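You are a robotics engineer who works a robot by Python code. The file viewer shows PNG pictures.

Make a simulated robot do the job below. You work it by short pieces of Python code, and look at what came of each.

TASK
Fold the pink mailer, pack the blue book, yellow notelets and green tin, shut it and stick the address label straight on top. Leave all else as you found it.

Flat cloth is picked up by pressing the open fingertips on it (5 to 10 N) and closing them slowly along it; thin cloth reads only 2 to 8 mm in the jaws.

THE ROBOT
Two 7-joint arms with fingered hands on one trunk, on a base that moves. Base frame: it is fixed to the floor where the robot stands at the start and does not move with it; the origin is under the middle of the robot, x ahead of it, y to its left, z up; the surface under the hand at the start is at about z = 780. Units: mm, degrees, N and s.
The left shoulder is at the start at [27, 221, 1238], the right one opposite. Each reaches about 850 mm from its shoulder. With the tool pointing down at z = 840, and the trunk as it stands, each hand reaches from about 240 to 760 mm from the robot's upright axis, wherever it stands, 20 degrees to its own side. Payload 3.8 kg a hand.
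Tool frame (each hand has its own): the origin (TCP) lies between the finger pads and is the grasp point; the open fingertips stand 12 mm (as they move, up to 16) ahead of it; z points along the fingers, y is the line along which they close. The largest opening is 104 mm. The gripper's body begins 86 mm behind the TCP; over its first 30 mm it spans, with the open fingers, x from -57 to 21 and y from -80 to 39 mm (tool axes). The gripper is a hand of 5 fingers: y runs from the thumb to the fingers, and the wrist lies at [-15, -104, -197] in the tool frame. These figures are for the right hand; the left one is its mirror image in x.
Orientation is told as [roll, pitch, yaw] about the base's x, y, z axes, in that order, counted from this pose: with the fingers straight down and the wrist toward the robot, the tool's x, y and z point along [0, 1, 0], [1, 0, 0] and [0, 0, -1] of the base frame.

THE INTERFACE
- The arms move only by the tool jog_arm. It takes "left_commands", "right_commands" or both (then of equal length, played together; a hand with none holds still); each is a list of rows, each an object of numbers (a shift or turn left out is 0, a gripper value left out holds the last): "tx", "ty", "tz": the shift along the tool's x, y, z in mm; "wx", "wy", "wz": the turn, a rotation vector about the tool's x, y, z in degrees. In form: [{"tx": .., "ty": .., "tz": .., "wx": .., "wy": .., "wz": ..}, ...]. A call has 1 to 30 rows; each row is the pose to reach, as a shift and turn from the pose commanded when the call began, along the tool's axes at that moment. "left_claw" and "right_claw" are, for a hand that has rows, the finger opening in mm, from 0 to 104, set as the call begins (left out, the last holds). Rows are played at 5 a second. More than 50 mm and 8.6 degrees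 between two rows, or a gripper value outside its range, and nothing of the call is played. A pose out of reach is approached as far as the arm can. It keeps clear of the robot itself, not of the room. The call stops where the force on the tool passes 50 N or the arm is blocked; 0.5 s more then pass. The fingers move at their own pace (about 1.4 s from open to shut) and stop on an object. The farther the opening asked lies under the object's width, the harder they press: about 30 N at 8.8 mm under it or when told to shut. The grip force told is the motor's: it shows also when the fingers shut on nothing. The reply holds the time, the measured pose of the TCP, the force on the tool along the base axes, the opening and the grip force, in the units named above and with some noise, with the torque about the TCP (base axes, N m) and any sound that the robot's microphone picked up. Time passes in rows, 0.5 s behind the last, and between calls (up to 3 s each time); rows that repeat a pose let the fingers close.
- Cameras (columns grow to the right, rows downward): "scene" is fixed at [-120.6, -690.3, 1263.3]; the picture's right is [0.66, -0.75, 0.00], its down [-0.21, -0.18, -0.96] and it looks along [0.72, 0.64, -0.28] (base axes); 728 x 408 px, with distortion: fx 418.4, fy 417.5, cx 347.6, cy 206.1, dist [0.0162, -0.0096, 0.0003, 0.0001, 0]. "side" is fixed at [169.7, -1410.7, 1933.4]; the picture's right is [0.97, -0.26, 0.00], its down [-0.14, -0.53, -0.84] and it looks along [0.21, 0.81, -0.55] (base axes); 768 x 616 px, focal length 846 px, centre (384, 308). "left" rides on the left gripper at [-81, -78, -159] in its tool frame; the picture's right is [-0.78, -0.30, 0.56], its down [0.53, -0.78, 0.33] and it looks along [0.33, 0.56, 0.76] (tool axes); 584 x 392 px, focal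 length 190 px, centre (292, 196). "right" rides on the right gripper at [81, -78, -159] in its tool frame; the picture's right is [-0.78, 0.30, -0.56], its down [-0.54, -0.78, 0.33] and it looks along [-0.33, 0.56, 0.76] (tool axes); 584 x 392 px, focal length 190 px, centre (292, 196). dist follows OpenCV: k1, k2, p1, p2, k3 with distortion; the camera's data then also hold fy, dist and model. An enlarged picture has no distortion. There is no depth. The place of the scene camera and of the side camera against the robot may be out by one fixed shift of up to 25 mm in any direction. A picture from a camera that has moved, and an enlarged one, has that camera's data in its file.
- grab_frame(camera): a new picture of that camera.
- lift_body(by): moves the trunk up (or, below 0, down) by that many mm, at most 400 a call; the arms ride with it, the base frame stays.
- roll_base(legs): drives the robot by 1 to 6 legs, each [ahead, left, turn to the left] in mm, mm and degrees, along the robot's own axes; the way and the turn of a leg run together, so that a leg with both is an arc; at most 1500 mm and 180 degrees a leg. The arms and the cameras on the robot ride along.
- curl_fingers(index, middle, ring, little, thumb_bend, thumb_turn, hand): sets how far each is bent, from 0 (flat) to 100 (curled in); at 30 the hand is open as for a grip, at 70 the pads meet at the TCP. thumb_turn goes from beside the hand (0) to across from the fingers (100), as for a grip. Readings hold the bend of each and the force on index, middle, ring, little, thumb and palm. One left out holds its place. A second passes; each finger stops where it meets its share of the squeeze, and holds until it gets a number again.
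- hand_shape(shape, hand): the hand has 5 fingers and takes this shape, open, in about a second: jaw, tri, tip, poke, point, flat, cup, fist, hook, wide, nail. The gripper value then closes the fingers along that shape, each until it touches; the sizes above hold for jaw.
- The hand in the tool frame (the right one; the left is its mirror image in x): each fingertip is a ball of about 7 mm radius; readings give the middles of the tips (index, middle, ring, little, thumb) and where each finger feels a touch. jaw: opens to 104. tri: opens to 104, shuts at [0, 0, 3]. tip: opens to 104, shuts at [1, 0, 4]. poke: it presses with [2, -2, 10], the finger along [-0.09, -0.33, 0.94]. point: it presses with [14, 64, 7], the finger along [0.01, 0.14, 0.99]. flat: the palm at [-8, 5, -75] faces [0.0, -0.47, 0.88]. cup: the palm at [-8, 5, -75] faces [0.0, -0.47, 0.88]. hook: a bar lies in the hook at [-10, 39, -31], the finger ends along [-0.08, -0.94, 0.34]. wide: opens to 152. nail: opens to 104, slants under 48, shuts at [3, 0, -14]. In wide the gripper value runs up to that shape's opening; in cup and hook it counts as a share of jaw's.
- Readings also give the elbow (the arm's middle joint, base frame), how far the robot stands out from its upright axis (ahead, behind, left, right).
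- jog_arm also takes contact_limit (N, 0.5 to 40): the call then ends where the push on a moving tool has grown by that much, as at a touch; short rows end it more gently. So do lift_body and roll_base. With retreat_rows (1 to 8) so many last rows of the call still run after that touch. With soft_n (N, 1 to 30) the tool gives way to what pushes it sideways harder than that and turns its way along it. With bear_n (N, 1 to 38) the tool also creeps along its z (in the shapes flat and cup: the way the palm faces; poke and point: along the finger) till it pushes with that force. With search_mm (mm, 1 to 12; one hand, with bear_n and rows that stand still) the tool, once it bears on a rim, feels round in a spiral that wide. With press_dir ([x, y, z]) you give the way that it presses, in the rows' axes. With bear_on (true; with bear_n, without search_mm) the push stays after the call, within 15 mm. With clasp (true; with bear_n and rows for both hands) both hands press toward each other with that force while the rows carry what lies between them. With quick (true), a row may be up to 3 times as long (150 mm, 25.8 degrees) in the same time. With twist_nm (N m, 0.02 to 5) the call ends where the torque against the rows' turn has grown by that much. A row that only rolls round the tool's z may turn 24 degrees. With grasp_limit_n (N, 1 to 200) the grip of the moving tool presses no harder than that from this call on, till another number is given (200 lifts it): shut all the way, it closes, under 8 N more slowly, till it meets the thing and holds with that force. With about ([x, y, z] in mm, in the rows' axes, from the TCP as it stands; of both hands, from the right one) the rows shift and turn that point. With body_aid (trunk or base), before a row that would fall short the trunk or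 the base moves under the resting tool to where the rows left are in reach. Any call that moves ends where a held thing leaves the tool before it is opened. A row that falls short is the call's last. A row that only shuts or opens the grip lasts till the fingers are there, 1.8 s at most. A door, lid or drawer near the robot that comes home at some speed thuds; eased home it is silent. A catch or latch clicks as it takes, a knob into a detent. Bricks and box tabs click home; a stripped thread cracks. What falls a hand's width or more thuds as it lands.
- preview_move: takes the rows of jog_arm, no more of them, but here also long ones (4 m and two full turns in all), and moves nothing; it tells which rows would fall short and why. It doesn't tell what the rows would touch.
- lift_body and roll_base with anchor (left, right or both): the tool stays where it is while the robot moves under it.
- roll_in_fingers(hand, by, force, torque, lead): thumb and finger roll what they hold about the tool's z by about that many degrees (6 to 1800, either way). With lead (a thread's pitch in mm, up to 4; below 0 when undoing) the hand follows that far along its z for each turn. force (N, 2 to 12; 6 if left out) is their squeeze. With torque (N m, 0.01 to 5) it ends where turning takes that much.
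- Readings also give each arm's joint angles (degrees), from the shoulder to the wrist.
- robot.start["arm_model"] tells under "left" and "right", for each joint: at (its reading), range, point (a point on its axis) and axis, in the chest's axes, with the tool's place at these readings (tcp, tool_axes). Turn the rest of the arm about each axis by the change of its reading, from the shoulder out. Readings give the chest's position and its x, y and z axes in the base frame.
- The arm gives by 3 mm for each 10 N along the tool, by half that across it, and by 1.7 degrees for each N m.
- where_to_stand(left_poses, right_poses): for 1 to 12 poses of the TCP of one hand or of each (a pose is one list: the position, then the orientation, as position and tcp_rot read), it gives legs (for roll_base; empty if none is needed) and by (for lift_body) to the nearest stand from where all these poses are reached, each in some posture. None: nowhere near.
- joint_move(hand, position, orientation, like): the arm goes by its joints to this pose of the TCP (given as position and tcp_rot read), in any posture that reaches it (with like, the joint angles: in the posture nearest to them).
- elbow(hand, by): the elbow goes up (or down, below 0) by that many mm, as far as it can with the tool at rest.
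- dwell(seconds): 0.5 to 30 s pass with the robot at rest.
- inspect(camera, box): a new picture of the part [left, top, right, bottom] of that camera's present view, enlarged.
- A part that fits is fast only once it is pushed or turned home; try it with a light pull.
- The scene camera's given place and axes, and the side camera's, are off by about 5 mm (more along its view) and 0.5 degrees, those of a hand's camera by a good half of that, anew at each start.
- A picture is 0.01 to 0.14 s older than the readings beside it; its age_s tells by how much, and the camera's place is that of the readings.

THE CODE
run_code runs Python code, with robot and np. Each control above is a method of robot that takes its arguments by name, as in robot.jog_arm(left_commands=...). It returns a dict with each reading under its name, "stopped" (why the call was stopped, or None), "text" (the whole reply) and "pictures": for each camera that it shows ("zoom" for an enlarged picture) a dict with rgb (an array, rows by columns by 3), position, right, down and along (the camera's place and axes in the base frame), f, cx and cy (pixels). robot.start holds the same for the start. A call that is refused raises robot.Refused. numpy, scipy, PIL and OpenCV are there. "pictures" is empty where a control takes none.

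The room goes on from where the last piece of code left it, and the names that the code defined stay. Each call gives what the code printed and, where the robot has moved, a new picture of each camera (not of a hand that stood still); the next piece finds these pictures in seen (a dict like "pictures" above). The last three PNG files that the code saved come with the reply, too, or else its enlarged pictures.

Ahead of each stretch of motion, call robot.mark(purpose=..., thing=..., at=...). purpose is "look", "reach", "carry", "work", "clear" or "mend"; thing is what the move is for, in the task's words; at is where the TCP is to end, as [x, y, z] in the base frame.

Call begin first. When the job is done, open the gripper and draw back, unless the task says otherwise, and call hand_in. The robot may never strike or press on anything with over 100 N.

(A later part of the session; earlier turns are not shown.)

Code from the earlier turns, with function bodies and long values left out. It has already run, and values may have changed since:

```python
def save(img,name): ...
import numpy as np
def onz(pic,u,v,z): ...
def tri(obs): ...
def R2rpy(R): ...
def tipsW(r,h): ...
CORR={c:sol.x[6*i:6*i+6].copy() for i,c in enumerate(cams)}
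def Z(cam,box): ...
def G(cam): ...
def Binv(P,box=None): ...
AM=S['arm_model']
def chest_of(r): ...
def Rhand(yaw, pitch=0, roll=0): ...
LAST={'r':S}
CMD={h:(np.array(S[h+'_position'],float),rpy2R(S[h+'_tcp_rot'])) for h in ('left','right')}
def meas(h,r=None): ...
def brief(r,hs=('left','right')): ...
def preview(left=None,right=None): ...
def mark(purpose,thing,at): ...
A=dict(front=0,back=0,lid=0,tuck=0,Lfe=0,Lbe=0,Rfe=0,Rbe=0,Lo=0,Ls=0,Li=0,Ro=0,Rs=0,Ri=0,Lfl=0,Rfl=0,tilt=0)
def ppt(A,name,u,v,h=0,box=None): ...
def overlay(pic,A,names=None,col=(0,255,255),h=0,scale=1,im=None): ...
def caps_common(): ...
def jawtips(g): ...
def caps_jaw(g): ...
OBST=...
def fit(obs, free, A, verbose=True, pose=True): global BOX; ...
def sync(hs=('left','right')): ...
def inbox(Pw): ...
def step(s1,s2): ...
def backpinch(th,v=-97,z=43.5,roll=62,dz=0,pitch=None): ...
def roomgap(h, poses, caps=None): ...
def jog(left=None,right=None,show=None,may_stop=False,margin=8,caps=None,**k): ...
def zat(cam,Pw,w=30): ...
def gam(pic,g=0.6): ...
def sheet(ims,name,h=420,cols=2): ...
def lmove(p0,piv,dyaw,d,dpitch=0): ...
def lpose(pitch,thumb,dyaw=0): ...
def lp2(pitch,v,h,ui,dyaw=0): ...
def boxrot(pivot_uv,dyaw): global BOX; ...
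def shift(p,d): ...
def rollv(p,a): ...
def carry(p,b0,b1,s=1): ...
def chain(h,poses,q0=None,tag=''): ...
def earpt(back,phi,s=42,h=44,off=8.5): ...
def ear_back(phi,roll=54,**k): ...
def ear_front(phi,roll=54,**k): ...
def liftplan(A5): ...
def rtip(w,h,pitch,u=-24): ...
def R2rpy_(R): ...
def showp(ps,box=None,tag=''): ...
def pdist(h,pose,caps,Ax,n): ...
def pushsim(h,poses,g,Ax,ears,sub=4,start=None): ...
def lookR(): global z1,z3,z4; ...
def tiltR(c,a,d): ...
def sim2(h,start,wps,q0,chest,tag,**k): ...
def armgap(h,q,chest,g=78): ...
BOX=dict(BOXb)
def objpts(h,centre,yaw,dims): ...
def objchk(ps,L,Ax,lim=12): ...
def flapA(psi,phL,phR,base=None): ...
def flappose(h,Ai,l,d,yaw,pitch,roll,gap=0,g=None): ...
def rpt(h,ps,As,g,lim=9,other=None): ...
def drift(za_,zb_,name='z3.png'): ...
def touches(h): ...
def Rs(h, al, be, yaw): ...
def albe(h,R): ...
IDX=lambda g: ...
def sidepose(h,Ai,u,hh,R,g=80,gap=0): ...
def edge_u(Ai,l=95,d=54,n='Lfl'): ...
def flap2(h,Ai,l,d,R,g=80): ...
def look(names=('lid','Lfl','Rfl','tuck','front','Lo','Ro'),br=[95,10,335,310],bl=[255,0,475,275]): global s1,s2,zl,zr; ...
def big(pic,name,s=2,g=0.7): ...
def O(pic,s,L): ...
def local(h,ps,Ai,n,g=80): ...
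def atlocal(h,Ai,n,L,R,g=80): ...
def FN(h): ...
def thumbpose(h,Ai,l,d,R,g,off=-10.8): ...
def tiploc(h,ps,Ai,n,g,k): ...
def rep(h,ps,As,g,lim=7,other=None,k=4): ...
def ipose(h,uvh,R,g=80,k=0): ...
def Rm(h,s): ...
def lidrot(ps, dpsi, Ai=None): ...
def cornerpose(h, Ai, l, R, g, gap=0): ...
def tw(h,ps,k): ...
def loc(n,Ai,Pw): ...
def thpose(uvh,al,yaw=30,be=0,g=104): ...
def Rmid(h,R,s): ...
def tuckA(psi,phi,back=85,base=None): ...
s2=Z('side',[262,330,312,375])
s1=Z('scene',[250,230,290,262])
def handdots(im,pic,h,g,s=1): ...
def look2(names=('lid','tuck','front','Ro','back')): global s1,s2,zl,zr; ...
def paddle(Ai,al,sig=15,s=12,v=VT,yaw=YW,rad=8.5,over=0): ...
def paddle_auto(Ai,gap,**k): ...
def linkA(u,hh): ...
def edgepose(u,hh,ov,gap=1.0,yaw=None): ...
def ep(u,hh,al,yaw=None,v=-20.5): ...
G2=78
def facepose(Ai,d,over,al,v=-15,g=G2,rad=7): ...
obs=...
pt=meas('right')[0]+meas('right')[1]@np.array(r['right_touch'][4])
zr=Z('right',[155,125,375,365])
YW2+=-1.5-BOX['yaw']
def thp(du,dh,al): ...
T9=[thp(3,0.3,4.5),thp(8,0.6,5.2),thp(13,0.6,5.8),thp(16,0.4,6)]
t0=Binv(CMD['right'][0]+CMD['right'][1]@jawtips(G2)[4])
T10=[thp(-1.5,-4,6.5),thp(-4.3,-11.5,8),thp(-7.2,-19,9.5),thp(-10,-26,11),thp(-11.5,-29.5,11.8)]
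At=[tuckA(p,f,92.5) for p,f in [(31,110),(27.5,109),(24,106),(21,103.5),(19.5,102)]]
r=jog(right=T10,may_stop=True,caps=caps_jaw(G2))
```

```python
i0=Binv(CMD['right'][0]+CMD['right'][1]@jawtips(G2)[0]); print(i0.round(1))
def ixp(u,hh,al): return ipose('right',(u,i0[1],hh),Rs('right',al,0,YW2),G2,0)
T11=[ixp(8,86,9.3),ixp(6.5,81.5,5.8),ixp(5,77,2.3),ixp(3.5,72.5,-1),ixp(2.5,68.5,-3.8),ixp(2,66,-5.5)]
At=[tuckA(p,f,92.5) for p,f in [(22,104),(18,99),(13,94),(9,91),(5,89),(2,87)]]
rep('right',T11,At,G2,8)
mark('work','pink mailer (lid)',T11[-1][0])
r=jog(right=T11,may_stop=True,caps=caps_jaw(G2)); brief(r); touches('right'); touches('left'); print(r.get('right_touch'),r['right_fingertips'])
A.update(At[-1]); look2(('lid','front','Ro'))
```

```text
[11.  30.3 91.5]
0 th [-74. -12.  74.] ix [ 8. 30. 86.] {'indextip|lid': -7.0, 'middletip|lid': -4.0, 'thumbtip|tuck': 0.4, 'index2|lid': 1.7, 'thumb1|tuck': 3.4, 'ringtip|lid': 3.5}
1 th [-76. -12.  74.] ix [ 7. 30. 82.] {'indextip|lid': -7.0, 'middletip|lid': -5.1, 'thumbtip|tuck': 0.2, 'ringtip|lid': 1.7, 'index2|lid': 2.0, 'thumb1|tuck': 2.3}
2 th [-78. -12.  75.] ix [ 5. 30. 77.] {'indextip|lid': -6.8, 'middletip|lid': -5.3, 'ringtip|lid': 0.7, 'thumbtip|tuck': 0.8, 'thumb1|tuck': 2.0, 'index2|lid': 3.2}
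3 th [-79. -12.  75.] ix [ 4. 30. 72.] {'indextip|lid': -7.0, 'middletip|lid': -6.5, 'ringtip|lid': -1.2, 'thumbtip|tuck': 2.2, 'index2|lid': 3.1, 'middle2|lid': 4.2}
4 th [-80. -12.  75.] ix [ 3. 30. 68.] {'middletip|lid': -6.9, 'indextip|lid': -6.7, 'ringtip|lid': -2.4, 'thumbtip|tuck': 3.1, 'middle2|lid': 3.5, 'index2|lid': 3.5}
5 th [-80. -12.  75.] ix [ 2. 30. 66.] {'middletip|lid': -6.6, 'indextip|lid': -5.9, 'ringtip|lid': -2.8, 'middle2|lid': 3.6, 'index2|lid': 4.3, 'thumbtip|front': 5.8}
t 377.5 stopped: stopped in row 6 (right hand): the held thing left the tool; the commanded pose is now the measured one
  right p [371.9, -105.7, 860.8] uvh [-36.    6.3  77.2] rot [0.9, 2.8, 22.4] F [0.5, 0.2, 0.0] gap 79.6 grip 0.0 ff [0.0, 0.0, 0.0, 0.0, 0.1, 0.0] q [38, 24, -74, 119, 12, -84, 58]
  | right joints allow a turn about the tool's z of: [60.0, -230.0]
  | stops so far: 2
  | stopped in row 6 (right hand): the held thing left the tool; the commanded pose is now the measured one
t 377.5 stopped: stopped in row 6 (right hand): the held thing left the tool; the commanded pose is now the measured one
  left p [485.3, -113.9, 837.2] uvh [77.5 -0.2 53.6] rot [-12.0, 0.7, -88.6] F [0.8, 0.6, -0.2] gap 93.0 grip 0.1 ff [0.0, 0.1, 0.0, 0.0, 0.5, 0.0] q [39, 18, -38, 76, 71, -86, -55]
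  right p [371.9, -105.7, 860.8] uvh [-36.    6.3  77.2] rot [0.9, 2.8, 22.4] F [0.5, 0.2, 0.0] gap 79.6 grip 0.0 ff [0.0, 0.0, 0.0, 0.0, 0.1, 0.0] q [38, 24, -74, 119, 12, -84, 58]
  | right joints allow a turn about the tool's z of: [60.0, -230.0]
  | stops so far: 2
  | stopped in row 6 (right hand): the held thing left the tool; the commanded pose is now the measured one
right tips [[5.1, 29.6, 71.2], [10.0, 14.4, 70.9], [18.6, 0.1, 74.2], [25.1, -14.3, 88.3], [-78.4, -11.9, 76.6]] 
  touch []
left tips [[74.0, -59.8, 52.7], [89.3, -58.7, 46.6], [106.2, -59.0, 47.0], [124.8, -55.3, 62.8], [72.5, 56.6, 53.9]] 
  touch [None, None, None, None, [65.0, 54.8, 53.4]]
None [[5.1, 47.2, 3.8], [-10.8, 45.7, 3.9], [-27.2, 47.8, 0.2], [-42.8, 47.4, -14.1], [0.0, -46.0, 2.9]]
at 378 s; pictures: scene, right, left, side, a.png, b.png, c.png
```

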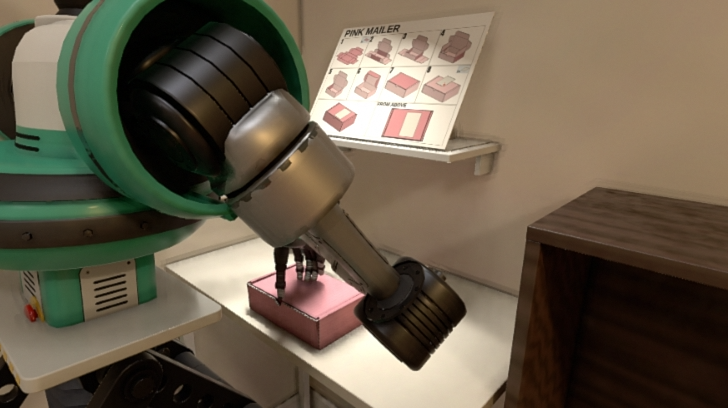

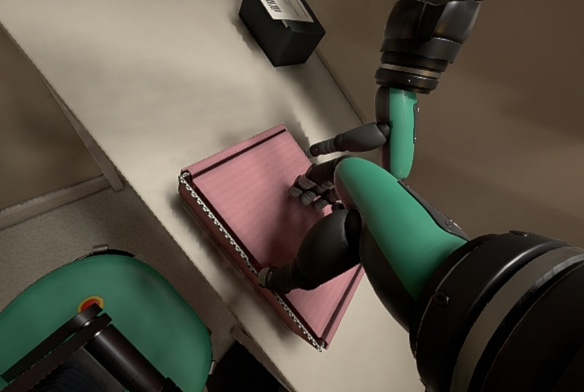

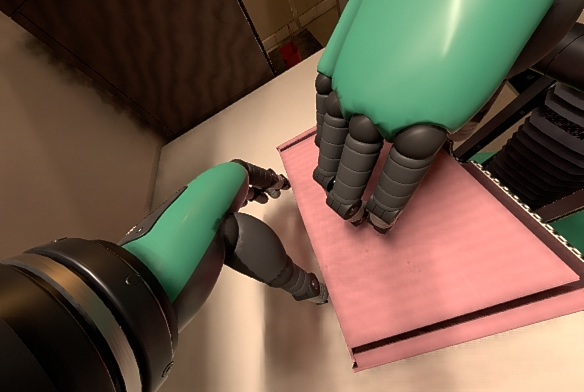

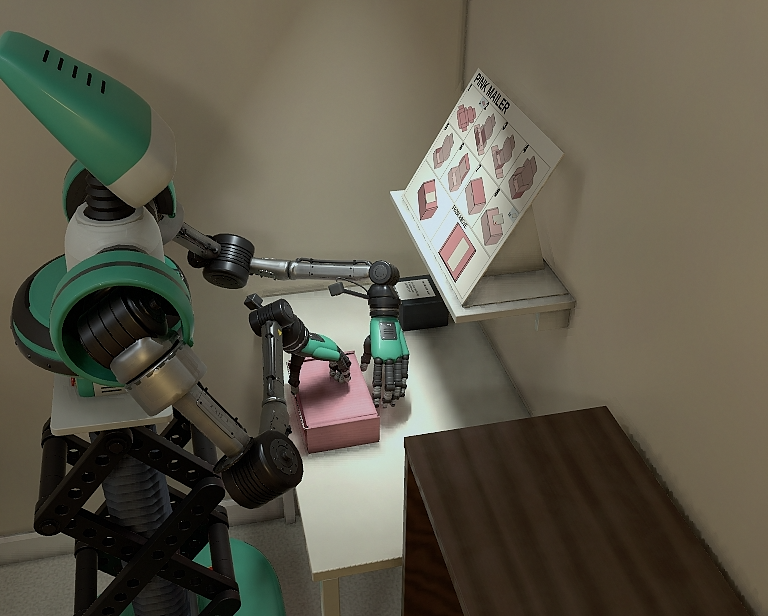

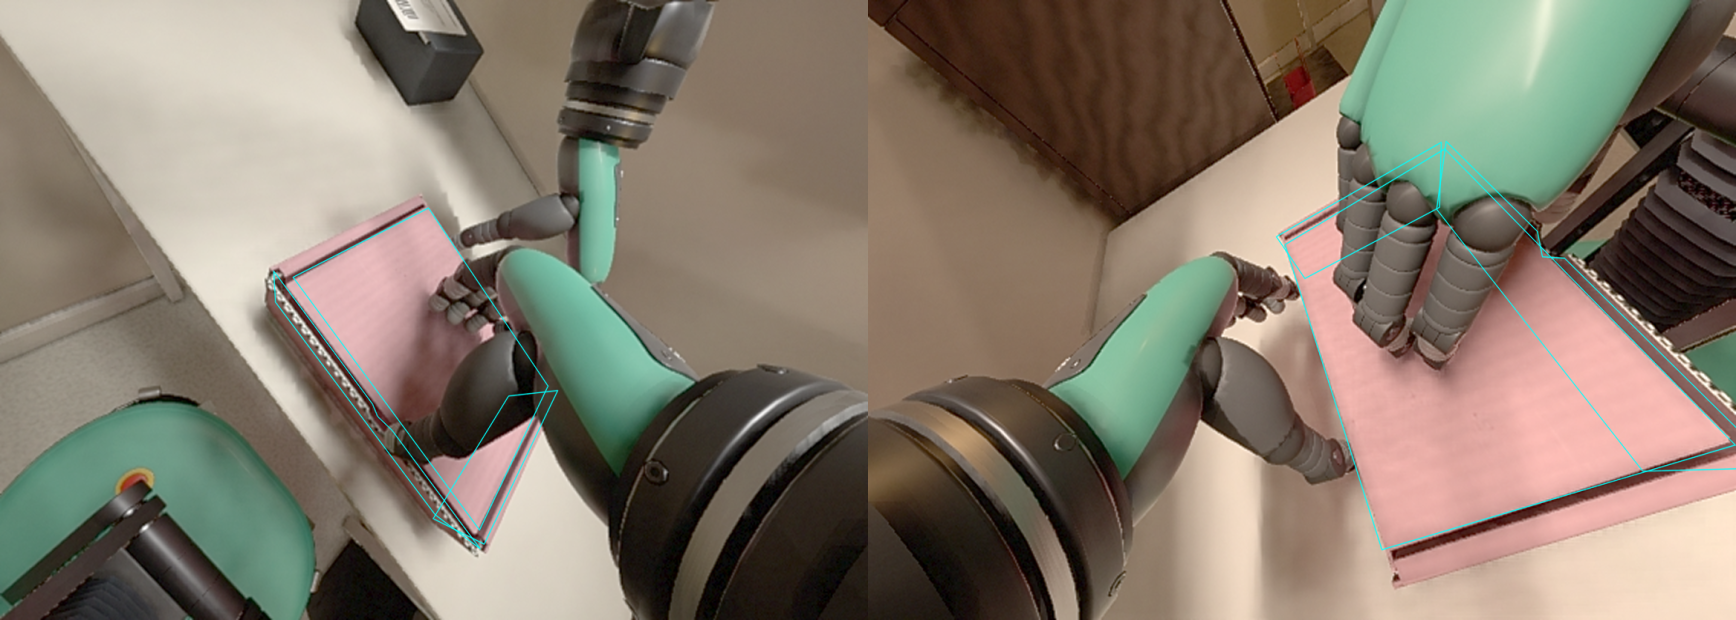

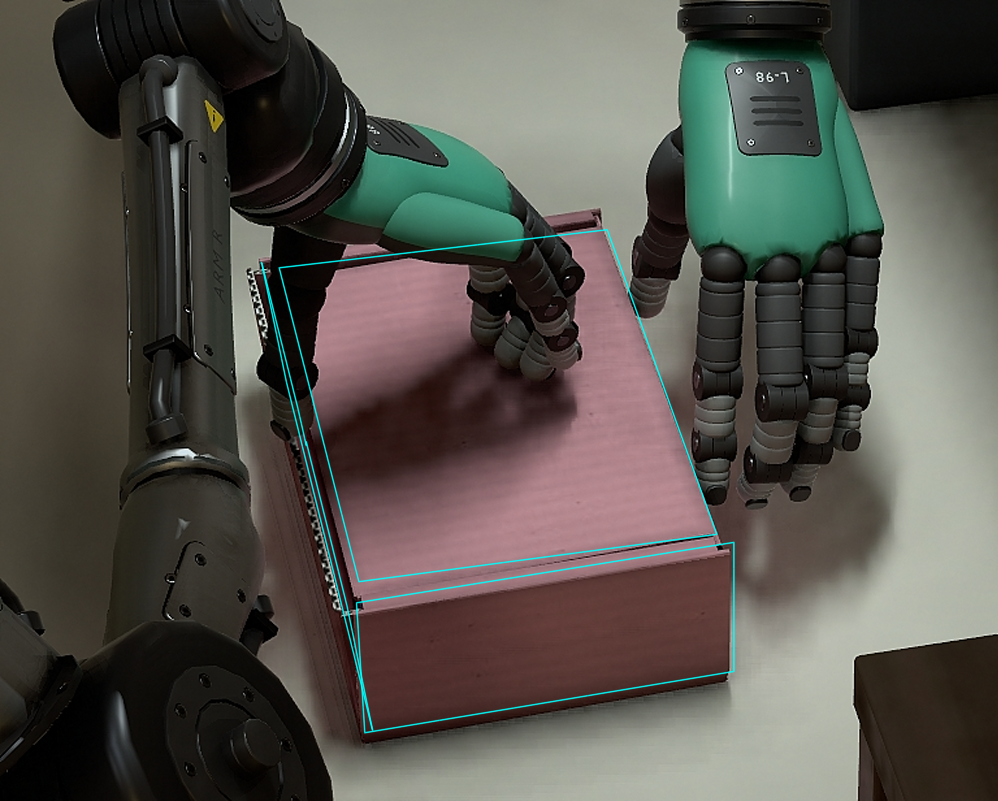

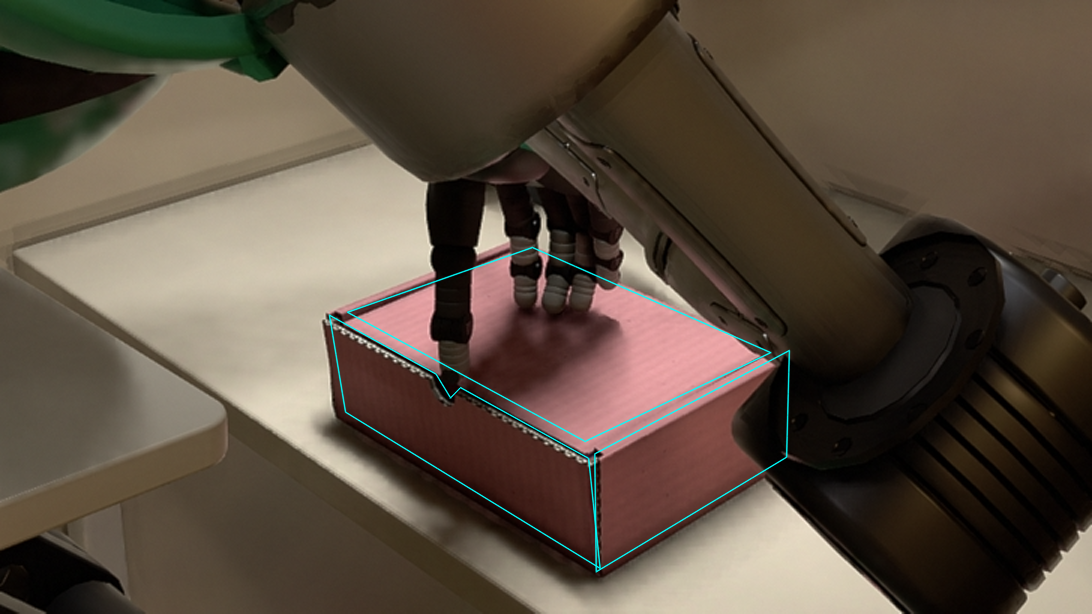

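```python
import inspect as _i
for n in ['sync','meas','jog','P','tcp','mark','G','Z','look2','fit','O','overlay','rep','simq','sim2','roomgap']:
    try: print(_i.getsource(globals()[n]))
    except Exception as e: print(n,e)
print(BOX, A)
```

```text
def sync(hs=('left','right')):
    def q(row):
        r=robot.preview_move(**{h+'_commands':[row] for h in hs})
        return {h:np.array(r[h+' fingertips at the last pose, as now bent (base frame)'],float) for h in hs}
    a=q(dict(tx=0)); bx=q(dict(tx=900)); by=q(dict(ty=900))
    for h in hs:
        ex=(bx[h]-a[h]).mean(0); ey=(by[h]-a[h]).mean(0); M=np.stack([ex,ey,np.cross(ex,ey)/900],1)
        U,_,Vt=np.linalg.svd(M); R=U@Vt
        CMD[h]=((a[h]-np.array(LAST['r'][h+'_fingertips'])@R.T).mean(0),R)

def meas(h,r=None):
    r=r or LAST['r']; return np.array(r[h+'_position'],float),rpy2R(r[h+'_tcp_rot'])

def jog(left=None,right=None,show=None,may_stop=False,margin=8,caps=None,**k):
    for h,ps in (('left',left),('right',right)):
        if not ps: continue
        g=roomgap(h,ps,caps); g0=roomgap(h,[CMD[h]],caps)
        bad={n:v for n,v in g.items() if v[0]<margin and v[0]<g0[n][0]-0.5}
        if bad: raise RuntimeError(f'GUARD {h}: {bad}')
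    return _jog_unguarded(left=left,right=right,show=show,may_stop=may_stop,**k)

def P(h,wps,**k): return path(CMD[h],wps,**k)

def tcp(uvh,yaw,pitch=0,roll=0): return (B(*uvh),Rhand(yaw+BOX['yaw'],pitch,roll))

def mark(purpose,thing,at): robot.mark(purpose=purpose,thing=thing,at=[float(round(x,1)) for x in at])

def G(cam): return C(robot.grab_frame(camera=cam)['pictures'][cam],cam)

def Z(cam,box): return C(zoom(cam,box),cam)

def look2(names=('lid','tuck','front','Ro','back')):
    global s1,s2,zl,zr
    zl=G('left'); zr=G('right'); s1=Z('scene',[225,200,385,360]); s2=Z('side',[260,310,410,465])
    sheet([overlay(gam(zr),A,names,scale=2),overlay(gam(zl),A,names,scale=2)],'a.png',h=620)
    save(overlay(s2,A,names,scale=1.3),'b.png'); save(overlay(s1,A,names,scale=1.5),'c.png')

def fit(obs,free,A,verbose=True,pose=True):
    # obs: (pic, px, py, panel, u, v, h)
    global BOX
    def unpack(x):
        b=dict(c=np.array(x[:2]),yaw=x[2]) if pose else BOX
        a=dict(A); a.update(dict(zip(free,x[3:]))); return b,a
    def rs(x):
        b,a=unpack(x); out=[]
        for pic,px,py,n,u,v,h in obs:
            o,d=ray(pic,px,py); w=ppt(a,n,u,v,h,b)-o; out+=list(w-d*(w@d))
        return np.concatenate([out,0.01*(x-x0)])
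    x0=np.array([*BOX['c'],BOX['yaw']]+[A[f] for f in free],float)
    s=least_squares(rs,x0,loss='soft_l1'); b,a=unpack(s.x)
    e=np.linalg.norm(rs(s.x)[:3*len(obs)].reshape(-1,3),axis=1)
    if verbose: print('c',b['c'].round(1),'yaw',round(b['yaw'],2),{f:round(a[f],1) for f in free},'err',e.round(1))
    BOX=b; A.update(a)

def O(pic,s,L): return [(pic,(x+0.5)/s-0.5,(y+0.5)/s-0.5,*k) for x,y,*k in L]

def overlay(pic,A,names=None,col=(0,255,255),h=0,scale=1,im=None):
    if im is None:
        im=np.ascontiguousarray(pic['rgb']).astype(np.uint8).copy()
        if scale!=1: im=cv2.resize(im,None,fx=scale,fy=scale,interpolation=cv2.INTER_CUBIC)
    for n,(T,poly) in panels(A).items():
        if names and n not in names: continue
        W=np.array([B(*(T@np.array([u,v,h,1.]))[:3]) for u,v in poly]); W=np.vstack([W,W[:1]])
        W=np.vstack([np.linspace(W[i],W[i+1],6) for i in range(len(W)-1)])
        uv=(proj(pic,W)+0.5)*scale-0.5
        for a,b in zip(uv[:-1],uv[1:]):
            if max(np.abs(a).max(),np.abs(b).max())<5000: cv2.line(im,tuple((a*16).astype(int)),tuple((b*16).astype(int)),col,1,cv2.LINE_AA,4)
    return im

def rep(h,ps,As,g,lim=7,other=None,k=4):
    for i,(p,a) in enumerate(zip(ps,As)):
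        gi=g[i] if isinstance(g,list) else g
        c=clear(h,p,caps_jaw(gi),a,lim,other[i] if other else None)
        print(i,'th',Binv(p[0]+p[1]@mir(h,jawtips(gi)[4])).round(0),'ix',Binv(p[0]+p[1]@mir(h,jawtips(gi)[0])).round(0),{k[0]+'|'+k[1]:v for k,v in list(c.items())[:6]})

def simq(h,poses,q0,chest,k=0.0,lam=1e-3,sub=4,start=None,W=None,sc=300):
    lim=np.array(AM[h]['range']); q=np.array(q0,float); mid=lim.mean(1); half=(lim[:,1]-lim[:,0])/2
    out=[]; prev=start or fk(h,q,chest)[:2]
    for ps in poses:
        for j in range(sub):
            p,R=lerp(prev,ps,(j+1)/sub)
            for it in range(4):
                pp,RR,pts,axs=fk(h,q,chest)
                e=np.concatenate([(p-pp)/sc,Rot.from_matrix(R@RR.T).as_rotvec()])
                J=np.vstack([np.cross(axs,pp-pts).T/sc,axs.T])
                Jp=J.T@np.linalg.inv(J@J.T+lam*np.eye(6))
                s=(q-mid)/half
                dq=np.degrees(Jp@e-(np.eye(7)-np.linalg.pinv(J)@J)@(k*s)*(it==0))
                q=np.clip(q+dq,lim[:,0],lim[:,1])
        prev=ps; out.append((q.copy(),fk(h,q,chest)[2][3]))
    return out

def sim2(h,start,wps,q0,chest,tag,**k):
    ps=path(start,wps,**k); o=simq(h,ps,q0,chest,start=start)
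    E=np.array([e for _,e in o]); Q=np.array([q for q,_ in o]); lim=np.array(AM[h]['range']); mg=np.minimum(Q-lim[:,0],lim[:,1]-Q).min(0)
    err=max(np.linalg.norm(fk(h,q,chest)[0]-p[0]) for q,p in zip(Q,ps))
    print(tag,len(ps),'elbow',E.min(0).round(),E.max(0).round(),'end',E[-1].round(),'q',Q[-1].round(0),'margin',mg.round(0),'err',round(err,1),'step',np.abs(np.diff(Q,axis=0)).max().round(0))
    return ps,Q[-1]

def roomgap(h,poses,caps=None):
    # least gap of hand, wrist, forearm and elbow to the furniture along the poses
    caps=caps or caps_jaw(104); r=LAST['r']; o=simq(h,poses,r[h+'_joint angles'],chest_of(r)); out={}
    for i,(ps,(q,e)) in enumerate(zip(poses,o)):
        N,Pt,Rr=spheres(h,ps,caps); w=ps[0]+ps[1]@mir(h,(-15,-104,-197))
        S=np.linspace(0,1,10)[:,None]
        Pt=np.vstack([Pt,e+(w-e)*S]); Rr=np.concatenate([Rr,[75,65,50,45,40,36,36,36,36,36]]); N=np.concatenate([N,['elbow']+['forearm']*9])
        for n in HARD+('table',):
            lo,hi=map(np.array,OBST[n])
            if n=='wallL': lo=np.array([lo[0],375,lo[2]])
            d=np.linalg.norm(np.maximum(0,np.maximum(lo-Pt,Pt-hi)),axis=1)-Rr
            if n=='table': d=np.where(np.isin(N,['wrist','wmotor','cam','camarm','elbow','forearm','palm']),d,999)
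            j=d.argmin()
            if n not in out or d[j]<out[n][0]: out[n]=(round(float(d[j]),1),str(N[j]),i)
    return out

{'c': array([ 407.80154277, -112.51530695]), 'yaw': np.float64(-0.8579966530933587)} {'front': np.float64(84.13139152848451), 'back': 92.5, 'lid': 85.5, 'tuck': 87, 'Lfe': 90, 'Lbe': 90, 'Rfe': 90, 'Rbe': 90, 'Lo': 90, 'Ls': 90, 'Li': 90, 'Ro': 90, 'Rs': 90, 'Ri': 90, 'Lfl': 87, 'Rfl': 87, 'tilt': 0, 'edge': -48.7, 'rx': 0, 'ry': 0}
at 378 s; pictures: none, as the robot has not moved
```

```python
sync()
for h in ('left','right'): print(h,CMD[h][0].round(1),meas(h)[0].round(1))
sc=G('scene'); sd=G('side')
s1=Z('scene',[225,200,385,360]); s2=Z('side',[260,310,410,465])
sheet([gam(sc),gam(sd)],'a.png',h=620)
save(overlay(s2,A,('lid','front','Ro','back'),scale=1.3),'b.png'); save(overlay(s1,A,('lid','front','Ro','back'),scale=1.5),'c.png')
print(OBST)
print(LAST['r']['text'])
```

```text
left [ 485.3 -113.8  836.3] [ 485.3 -113.9  837.2]
right [ 370.8 -105.9  861.2] [ 371.9 -105.7  860.8]
Traceback (most recent call last):
  File "code327", line 5, in <module>
    sheet([gam(sc),gam(sd)],'a.png',h=620)
    ~~~~~^^^^^^^^^^^^^^^^^^^^^^^^^^^^^^^^^
  File "code145", line 8, in sheet
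    ims=[cv2.resize(np.asarray(i).astype(np.uint8),(int(h*1.4),h),interpolation=cv2.INTER_AREA) for i in ims]
                    ~~~~~~~~~~~~~~~~~~~~^^^^^^^^^^
TypeError: int() argument must be a string, a bytes-like object or a real number, not 'dict'
at 378 s; pictures: scene, side, 1350_zoom.png, 1351_zoom.png
```

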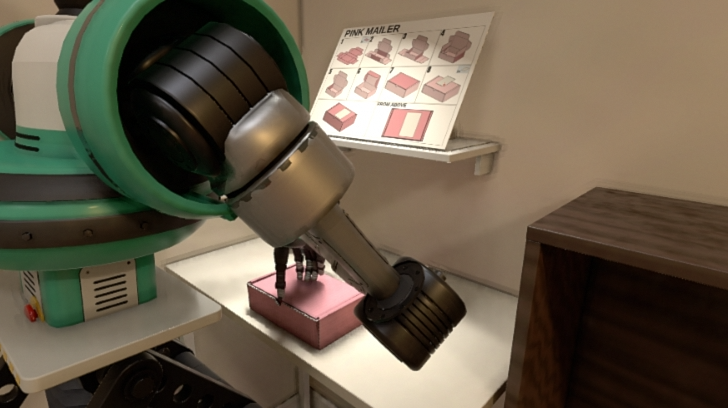

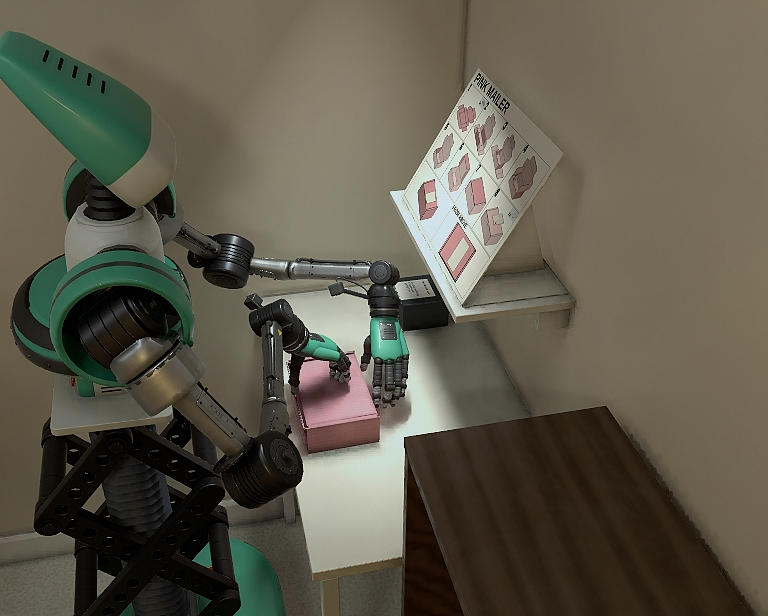

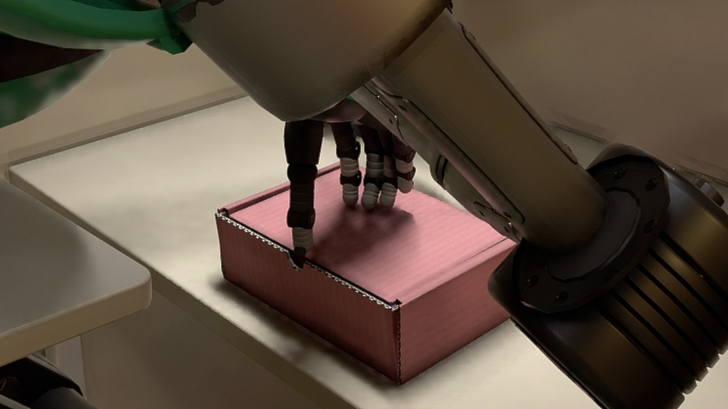

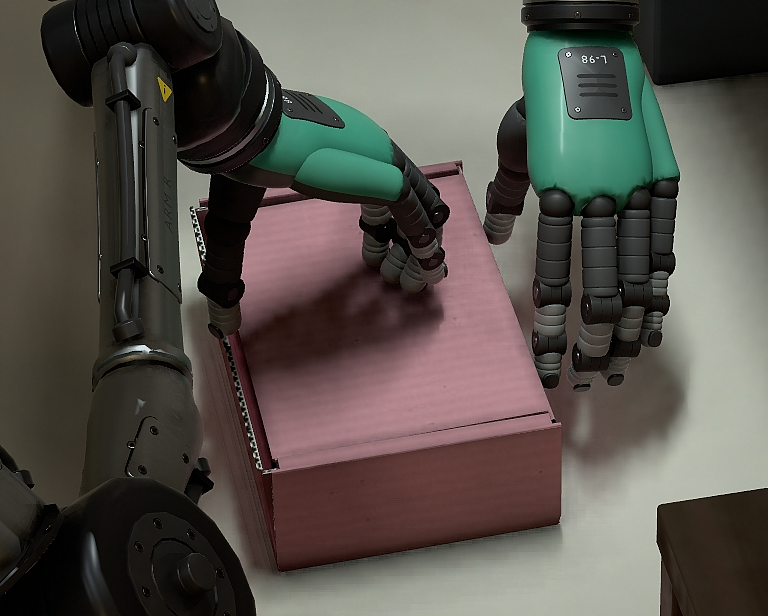

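```python
print(OBST)
print(LAST['r']['text'])
z1=Z('scene',[310,60,480,155]); z2=Z('side',[370,255,470,335]); zl=G('left')
save(z1['rgb'],'a.png'); save(gam(z2)['rgb'],'b.png'); big(gam(zl),'c.png',2)
```

```text
{'table': ((299, -499, 750), (790, 345, 780.5)), 'shelf': ((580, -328, 1108), (795, 160, 1400)), 'cab': ((430, -1300, 0), (790, -524, 1071)), 'wallL': ((-500, 345, 0), (800, 500, 2000)), 'wallB': ((785, -900, 0), (900, 500, 2000)), 'disp': ((585, 118, 780), (745, 245, 857)), 'tin': ((0, 900, 0), (1, 901, 1)), 'book': ((0, 900, 0), (1, 901, 1)), 'notes': ((0, 900, 0), (1, 901, 1))}
t: 377.5
left_position: [485.3, -113.9, 837.2]
left_tcp_rot: [-12.0, 0.7, -88.6]
left_force: [0.8, 0.6, -0.2]
left_wrist_torque: [-0.05, 0.03, -0.05]
left_finger_gap: 93.0
left_gripper_force: 0.1
left_shape: jaw
left_bend: [29.0, 30.0, 30.0, 30.0, 38.0, 96.0]
left_finger forces: [0.0, 0.1, 0.0, 0.0, 0.5, 0.0]
left_fingertips: [[-5.7, 59.4, 1.4], [10.6, 59.0, 4.2], [27.0, 59.9, 0.3], [42.0, 56.8, -19.0], [-2.6, -57.0, 1.0]]
left_touch: [-, -, -, -, [-9.9, -55.5, 3.0]]
left_joint angles: [39.1, 18.3, -37.9, 75.6, 70.9, -85.8, -55.1]
left_elbow: [241.5, 135.4, 1020.1]
right_position: [371.9, -105.7, 860.8]
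right_tcp_rot: [0.9, 2.8, 22.4]
right_force: [0.5, 0.2, 0.0]
right_wrist_torque: [-0.01, 0.0, -0.01]
right_finger_gap: 79.6
right_gripper_force: 0.0
right_shape: jaw
right_bend: [40.0, 40.0, 40.0, 41.0, 39.0, 99.0]
right_finger forces: [0.0, 0.0, 0.0, 0.0, 0.1, 0.0]
right_fingertips: [[5.1, 47.2, 3.8], [-10.8, 45.7, 3.9], [-27.2, 47.8, 0.2], [-42.8, 47.4, -14.1], [0.0, -46.0, 2.9]]
right_joint angles: [37.6, 24.1, -73.6, 119.4, 12.0, -84.1, 58.0]
right_elbow: [225.4, -478.7, 1006.9]
right joints allow a turn about the tool's z of: [60.0, -230.0]
trunk travel left (down, up): [-308.0, 148.0]
robot x, y, heading: [31.8, -160.8, 0.4]
stands out: [560.0, 389.0, 373.0, 375.0]
chest position: [20.4, -164.4, 1236.8]
chest axes: [[0.9982, 0.008, -0.0595], [-0.008, 1.0, 0.0], [0.0595, 0.0005, 0.9982]]
stops so far: 2
stopped in row 6 (right hand): the held thing left the tool; the commanded pose is now the measured one
at 378 s; pictures: a.png, b.png, c.png
```

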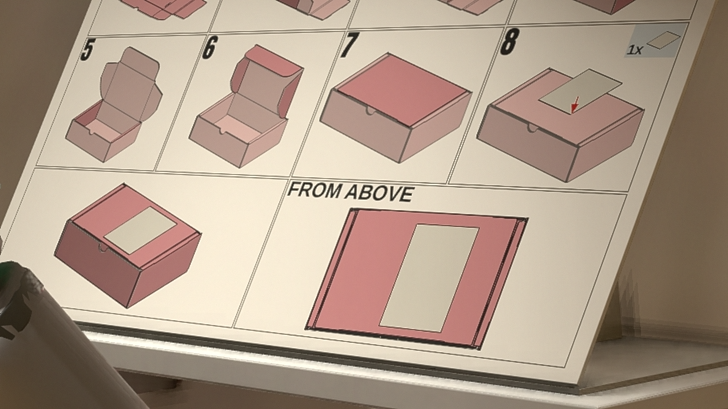

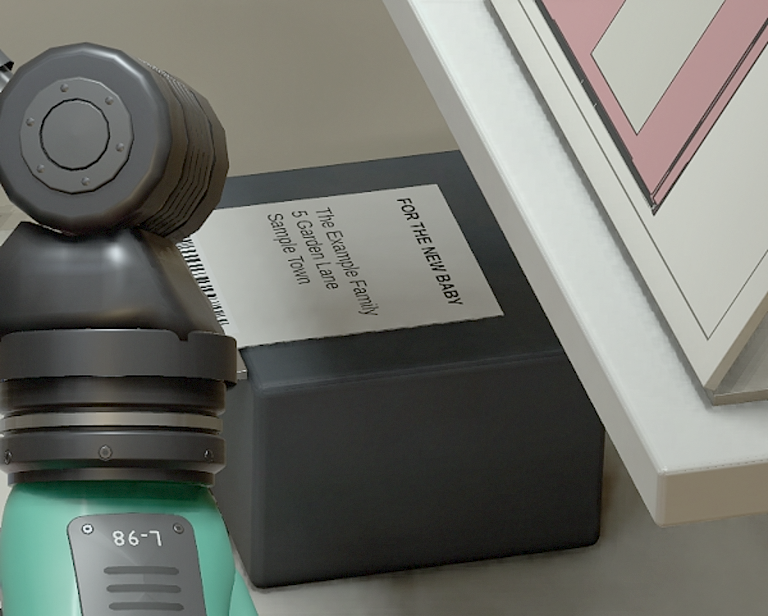

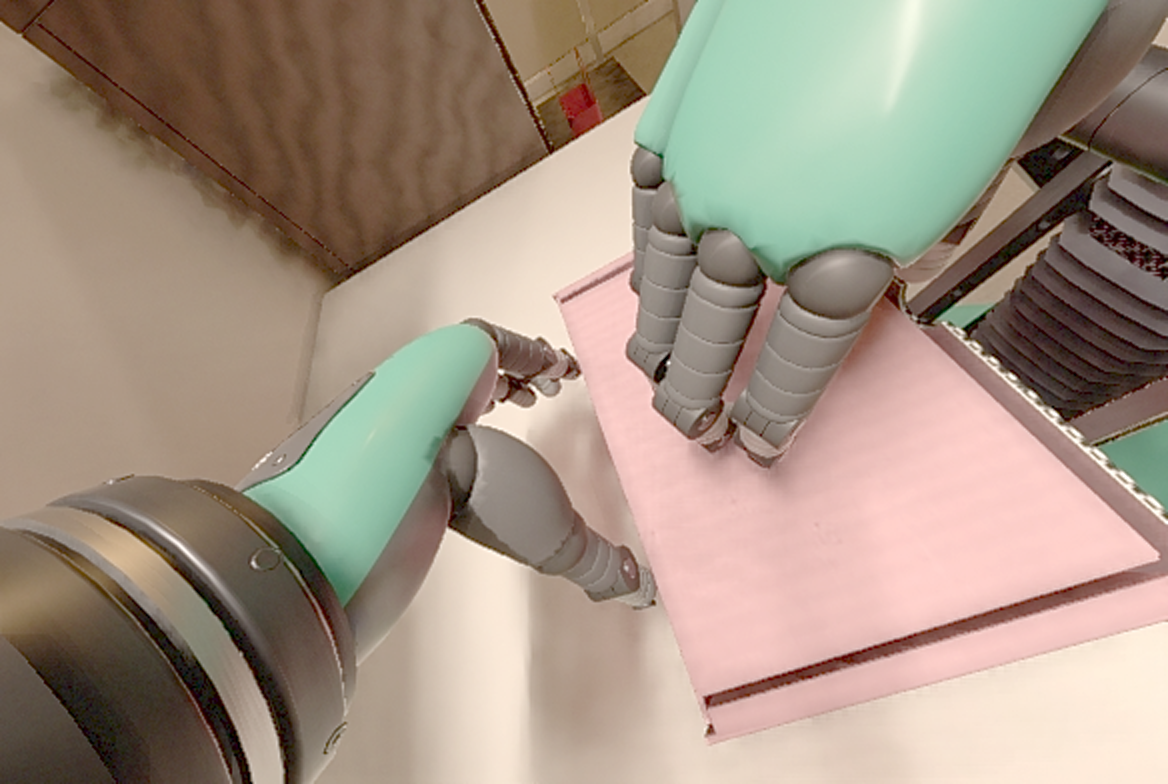

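```python
print(AM['left']['range']); print(AM['right']['range'])
print(CORR)
za=Z('scene',[130,250,260,380]); zb=Z('side',[20,330,220,490])
save(gam(za)['rgb'],'a.png'); save(gam(zb)['rgb'],'b.png')
```

```text
[[-66.0, 170.0], [-23.0, 147.0], [-147.0, 147.0], [2.0, 144.0], [-164.0, 164.0], [-115.0, 115.0], [-172.0, 172.0]]
[[-66.0, 170.0], [-23.0, 147.0], [-147.0, 147.0], [2.0, 144.0], [-164.0, 164.0], [-115.0, 115.0], [-172.0, 172.0]]
{'right': array([ 2.91723696,  2.26327341,  5.72382276,  0.04416393,  0.03901421,
       -0.10113362]), 'left': array([ 0.04625526,  1.78502339,  3.05871834, -0.2009096 ,  0.03330364,
       -0.08336689]), 'scene': array([ 6.10362694, 12.08055813, -5.52528742, -0.39081366, -0.4509156 ,
       -0.68188742]), 'side': array([ 0.74272313, 12.27884179, 11.19707586, -0.53626194, -0.14798446,
       -0.26904354])}
at 378 s; pictures: a.png, b.png
```

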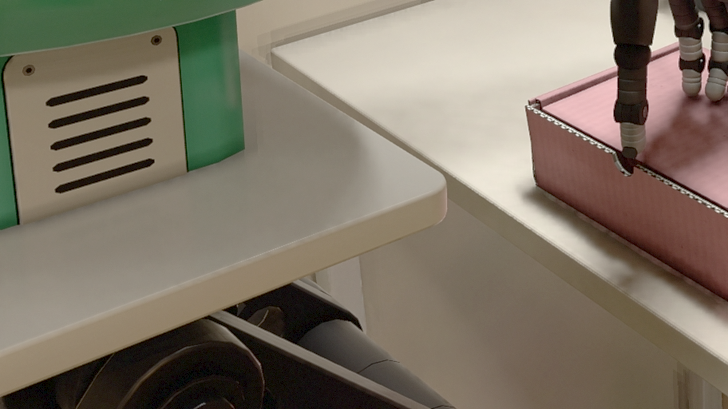

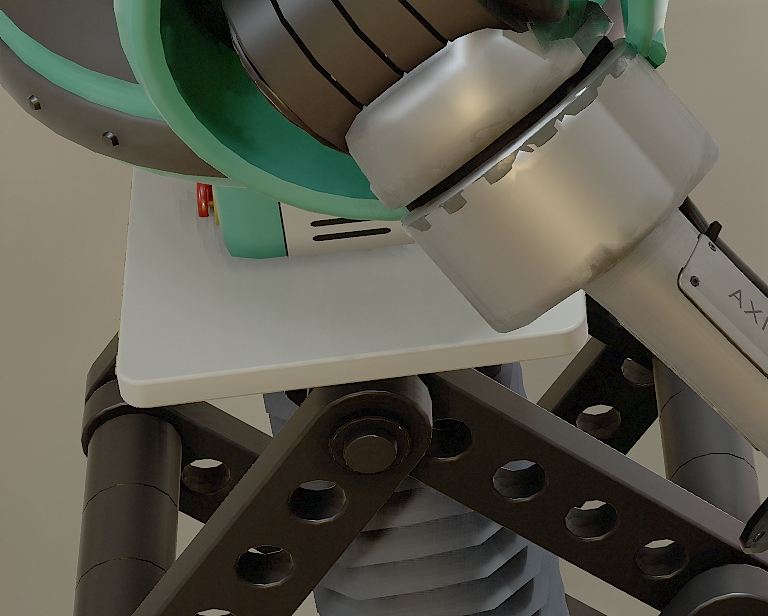

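```python
pc,e=tri([(za,445,183),(zb,585,322)]); print(pc.round(),e)
print('rear corner',onz(zb,120,378,pc[2]).round(), 'green box', onz(za,245,150,pc[2]).round(), onz(zb,230,256,pc[2]).round())
def l6(p,R): return [float(x) for x in np.r_[p,R2rpy(R)]] if 'R2rpy' in globals() else None
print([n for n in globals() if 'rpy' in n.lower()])
for pit in (-55,-62):
  for lp in ([[603,180,857,0,pit,0]],[[362,-113,862,0,pit,0]],[[603,180,857,0,pit,0],[362,-113,862,0,pit,0],[320,-113,870,0,pit,0]]):
    r=robot.where_to_stand(left_poses=lp); print(pit,len(lp),r['text'])
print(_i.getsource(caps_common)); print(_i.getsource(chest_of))
```

```text
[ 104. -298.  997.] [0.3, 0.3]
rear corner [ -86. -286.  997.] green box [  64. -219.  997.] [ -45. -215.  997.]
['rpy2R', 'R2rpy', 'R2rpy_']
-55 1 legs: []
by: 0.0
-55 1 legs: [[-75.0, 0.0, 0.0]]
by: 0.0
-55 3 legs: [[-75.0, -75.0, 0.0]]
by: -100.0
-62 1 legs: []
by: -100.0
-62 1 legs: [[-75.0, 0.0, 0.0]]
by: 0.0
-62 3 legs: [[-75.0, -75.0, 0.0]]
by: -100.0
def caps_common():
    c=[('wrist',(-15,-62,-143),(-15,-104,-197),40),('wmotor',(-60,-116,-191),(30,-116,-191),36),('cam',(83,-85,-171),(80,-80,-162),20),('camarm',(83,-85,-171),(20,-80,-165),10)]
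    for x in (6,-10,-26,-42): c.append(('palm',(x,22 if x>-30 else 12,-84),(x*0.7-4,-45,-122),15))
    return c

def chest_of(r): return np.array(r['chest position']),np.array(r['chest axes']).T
at 378 s; pictures: scene, side
```

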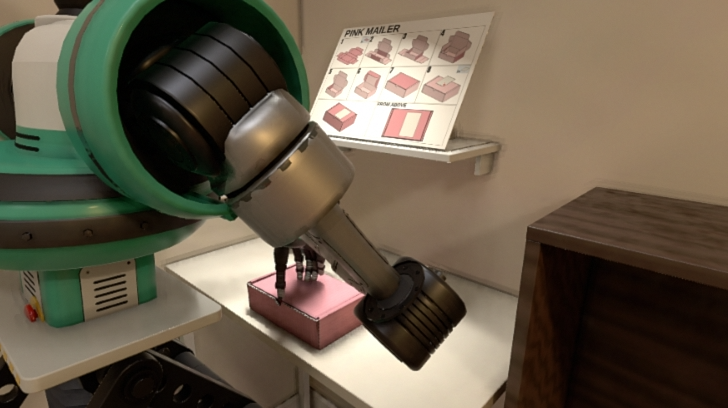

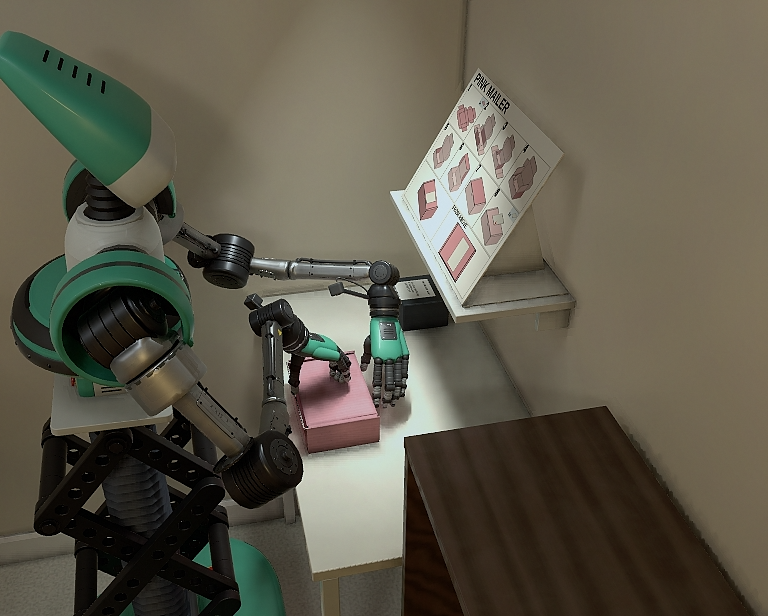

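```python
ch=chest_of(LAST['r']); qL=LAST['r']['left_joint angles']; qR=LAST['r']['right_joint angles']
for pit in (-50,-55,-60):
    Rg=Rhand(-1,pit)
    wps=[(np.array([494,-100,845.]),CMD['left'][1]),(np.array([520,30,885.]),Rhand(-50,-25,-5)),(np.array([545,170,865.]),Rhand(-5,pit)),(np.array([603,180,857.]),Rg)]
    ps,q=sim2('left',CMD['left'],wps,qL,ch,f'pit{pit}',v=35,w=7,blend=40)
    print(roomgap('left',ps,caps_jaw(40)))
    preview(left=ps)
```

```text
pit-50 18 elbow [ 16. 101. 945.] [ 243.  215. 1022.] end [ 73. 101. 945.] q [  1.   7.  16.  88.  94. -18. -87.] margin [ 55.  30. 110.  41.  69.  29.  85.] err 0.0 step 8.0
{'cab': (365.7, 'middle1', 0), 'shelf': (42.8, 'wrist', 0), 'wallL': (84.6, 'wmotor', 12), 'wallB': (154.2, 'middletip', 17), 'disp': (-8.3, 'thumbtip', 17), 'table': (74.4, 'wmotor', 17)}
preview: every row is in reach
left fingertips at the last pose, as now bent (base frame): [[643.0, 173.0, 901.0], [644.0, 190.0, 900.0], [642.0, 206.0, 904.0], [626.0, 222.0, 914.0], [566.0, 179.0, 811.0]]
pit-55 18 elbow [ 18.  68. 942.] [ 242.  215. 1022.] end [ 85.  68. 943.] q [   3.   -0.   23.   85.  105.  -26. -106.] margin [ 56.  23. 110.  41.  59.  29.  66.] err 0.0 step 10.0
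{'cab': (366.0, 'middle1', 0), 'shelf': (42.8, 'wrist', 0), 'wallL': (83.5, 'wmotor', 12), 'wallB': (155.8, 'middletip', 17), 'disp': (-8.3, 'thumbtip', 17), 'table': (55.0, 'wmotor', 17)}
preview: every row is in reach
left fingertips at the last pose, as now bent (base frame): [[639.0, 173.0, 904.0], [640.0, 190.0, 904.0], [638.0, 206.0, 907.0], [621.0, 222.0, 915.0], [571.0, 179.0, 808.0]]
pit-60 19 elbow [ 21.  50. 941.] [ 243.  215. 1022.] end [ 97.  50. 944.] q [   6.   -4.   29.   81.  112.  -33. -118.] margin [ 56.  19. 110.  42.  52.  29.  54.] err 0.0 step 9.0
{'cab': (365.5, 'middle1', 0), 'shelf': (42.8, 'wrist', 0), 'wallL': (82.5, 'wmotor', 13), 'wallB': (157.6, 'middletip', 18), 'disp': (-8.3, 'thumbtip', 18), 'table': (35.5, 'wmotor', 18)}
preview: every row is in reach
left fingertips at the last pose, as now bent (base frame): [[635.0, 173.0, 907.0], [636.0, 190.0, 907.0], [633.0, 206.0, 910.0], [616.0, 222.0, 916.0], [575.0, 179.0, 806.0]]
at 378 s; pictures: scene, side
```

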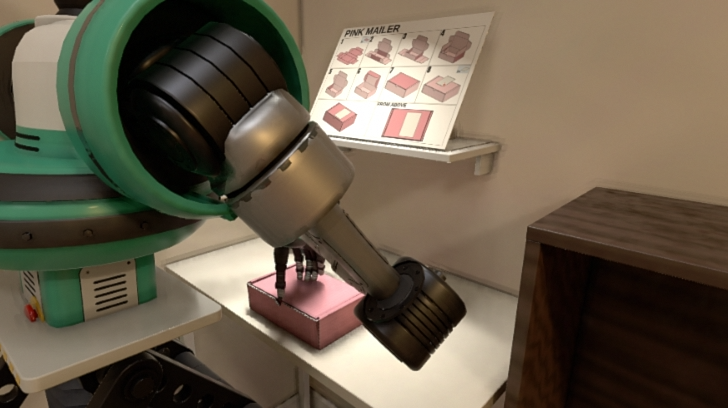

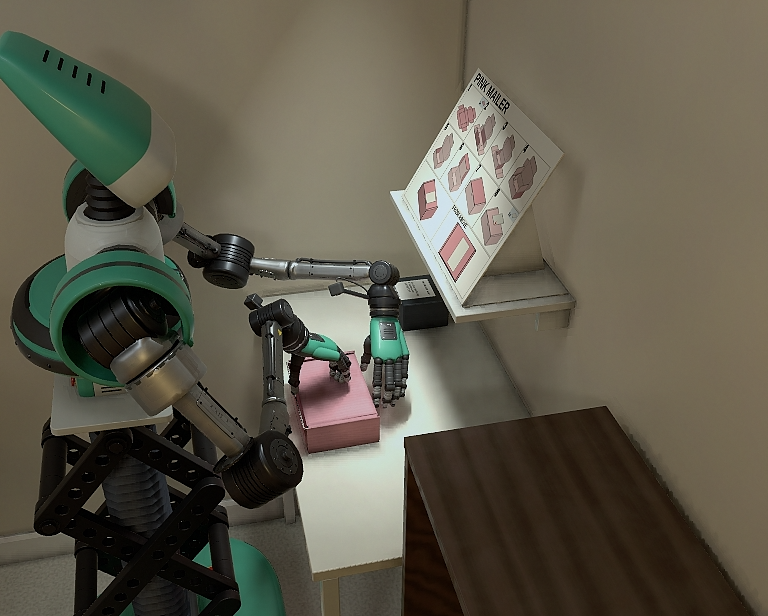

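```python
s1=Z('scene',[225,200,385,360]); s2=Z('side',[260,310,410,465]); zl=G('left')
save(overlay(s2,A,('lid','front','Ro','back'),scale=1.5),'b.png'); save(overlay(s1,A,('lid','front','Ro','back'),scale=2),'c.png'); save(overlay(gam(zl),A,('lid','front','Lo','back'),scale=2),'a.png')
```

```text
at 378 s; pictures: b.png, c.png, a.png
```

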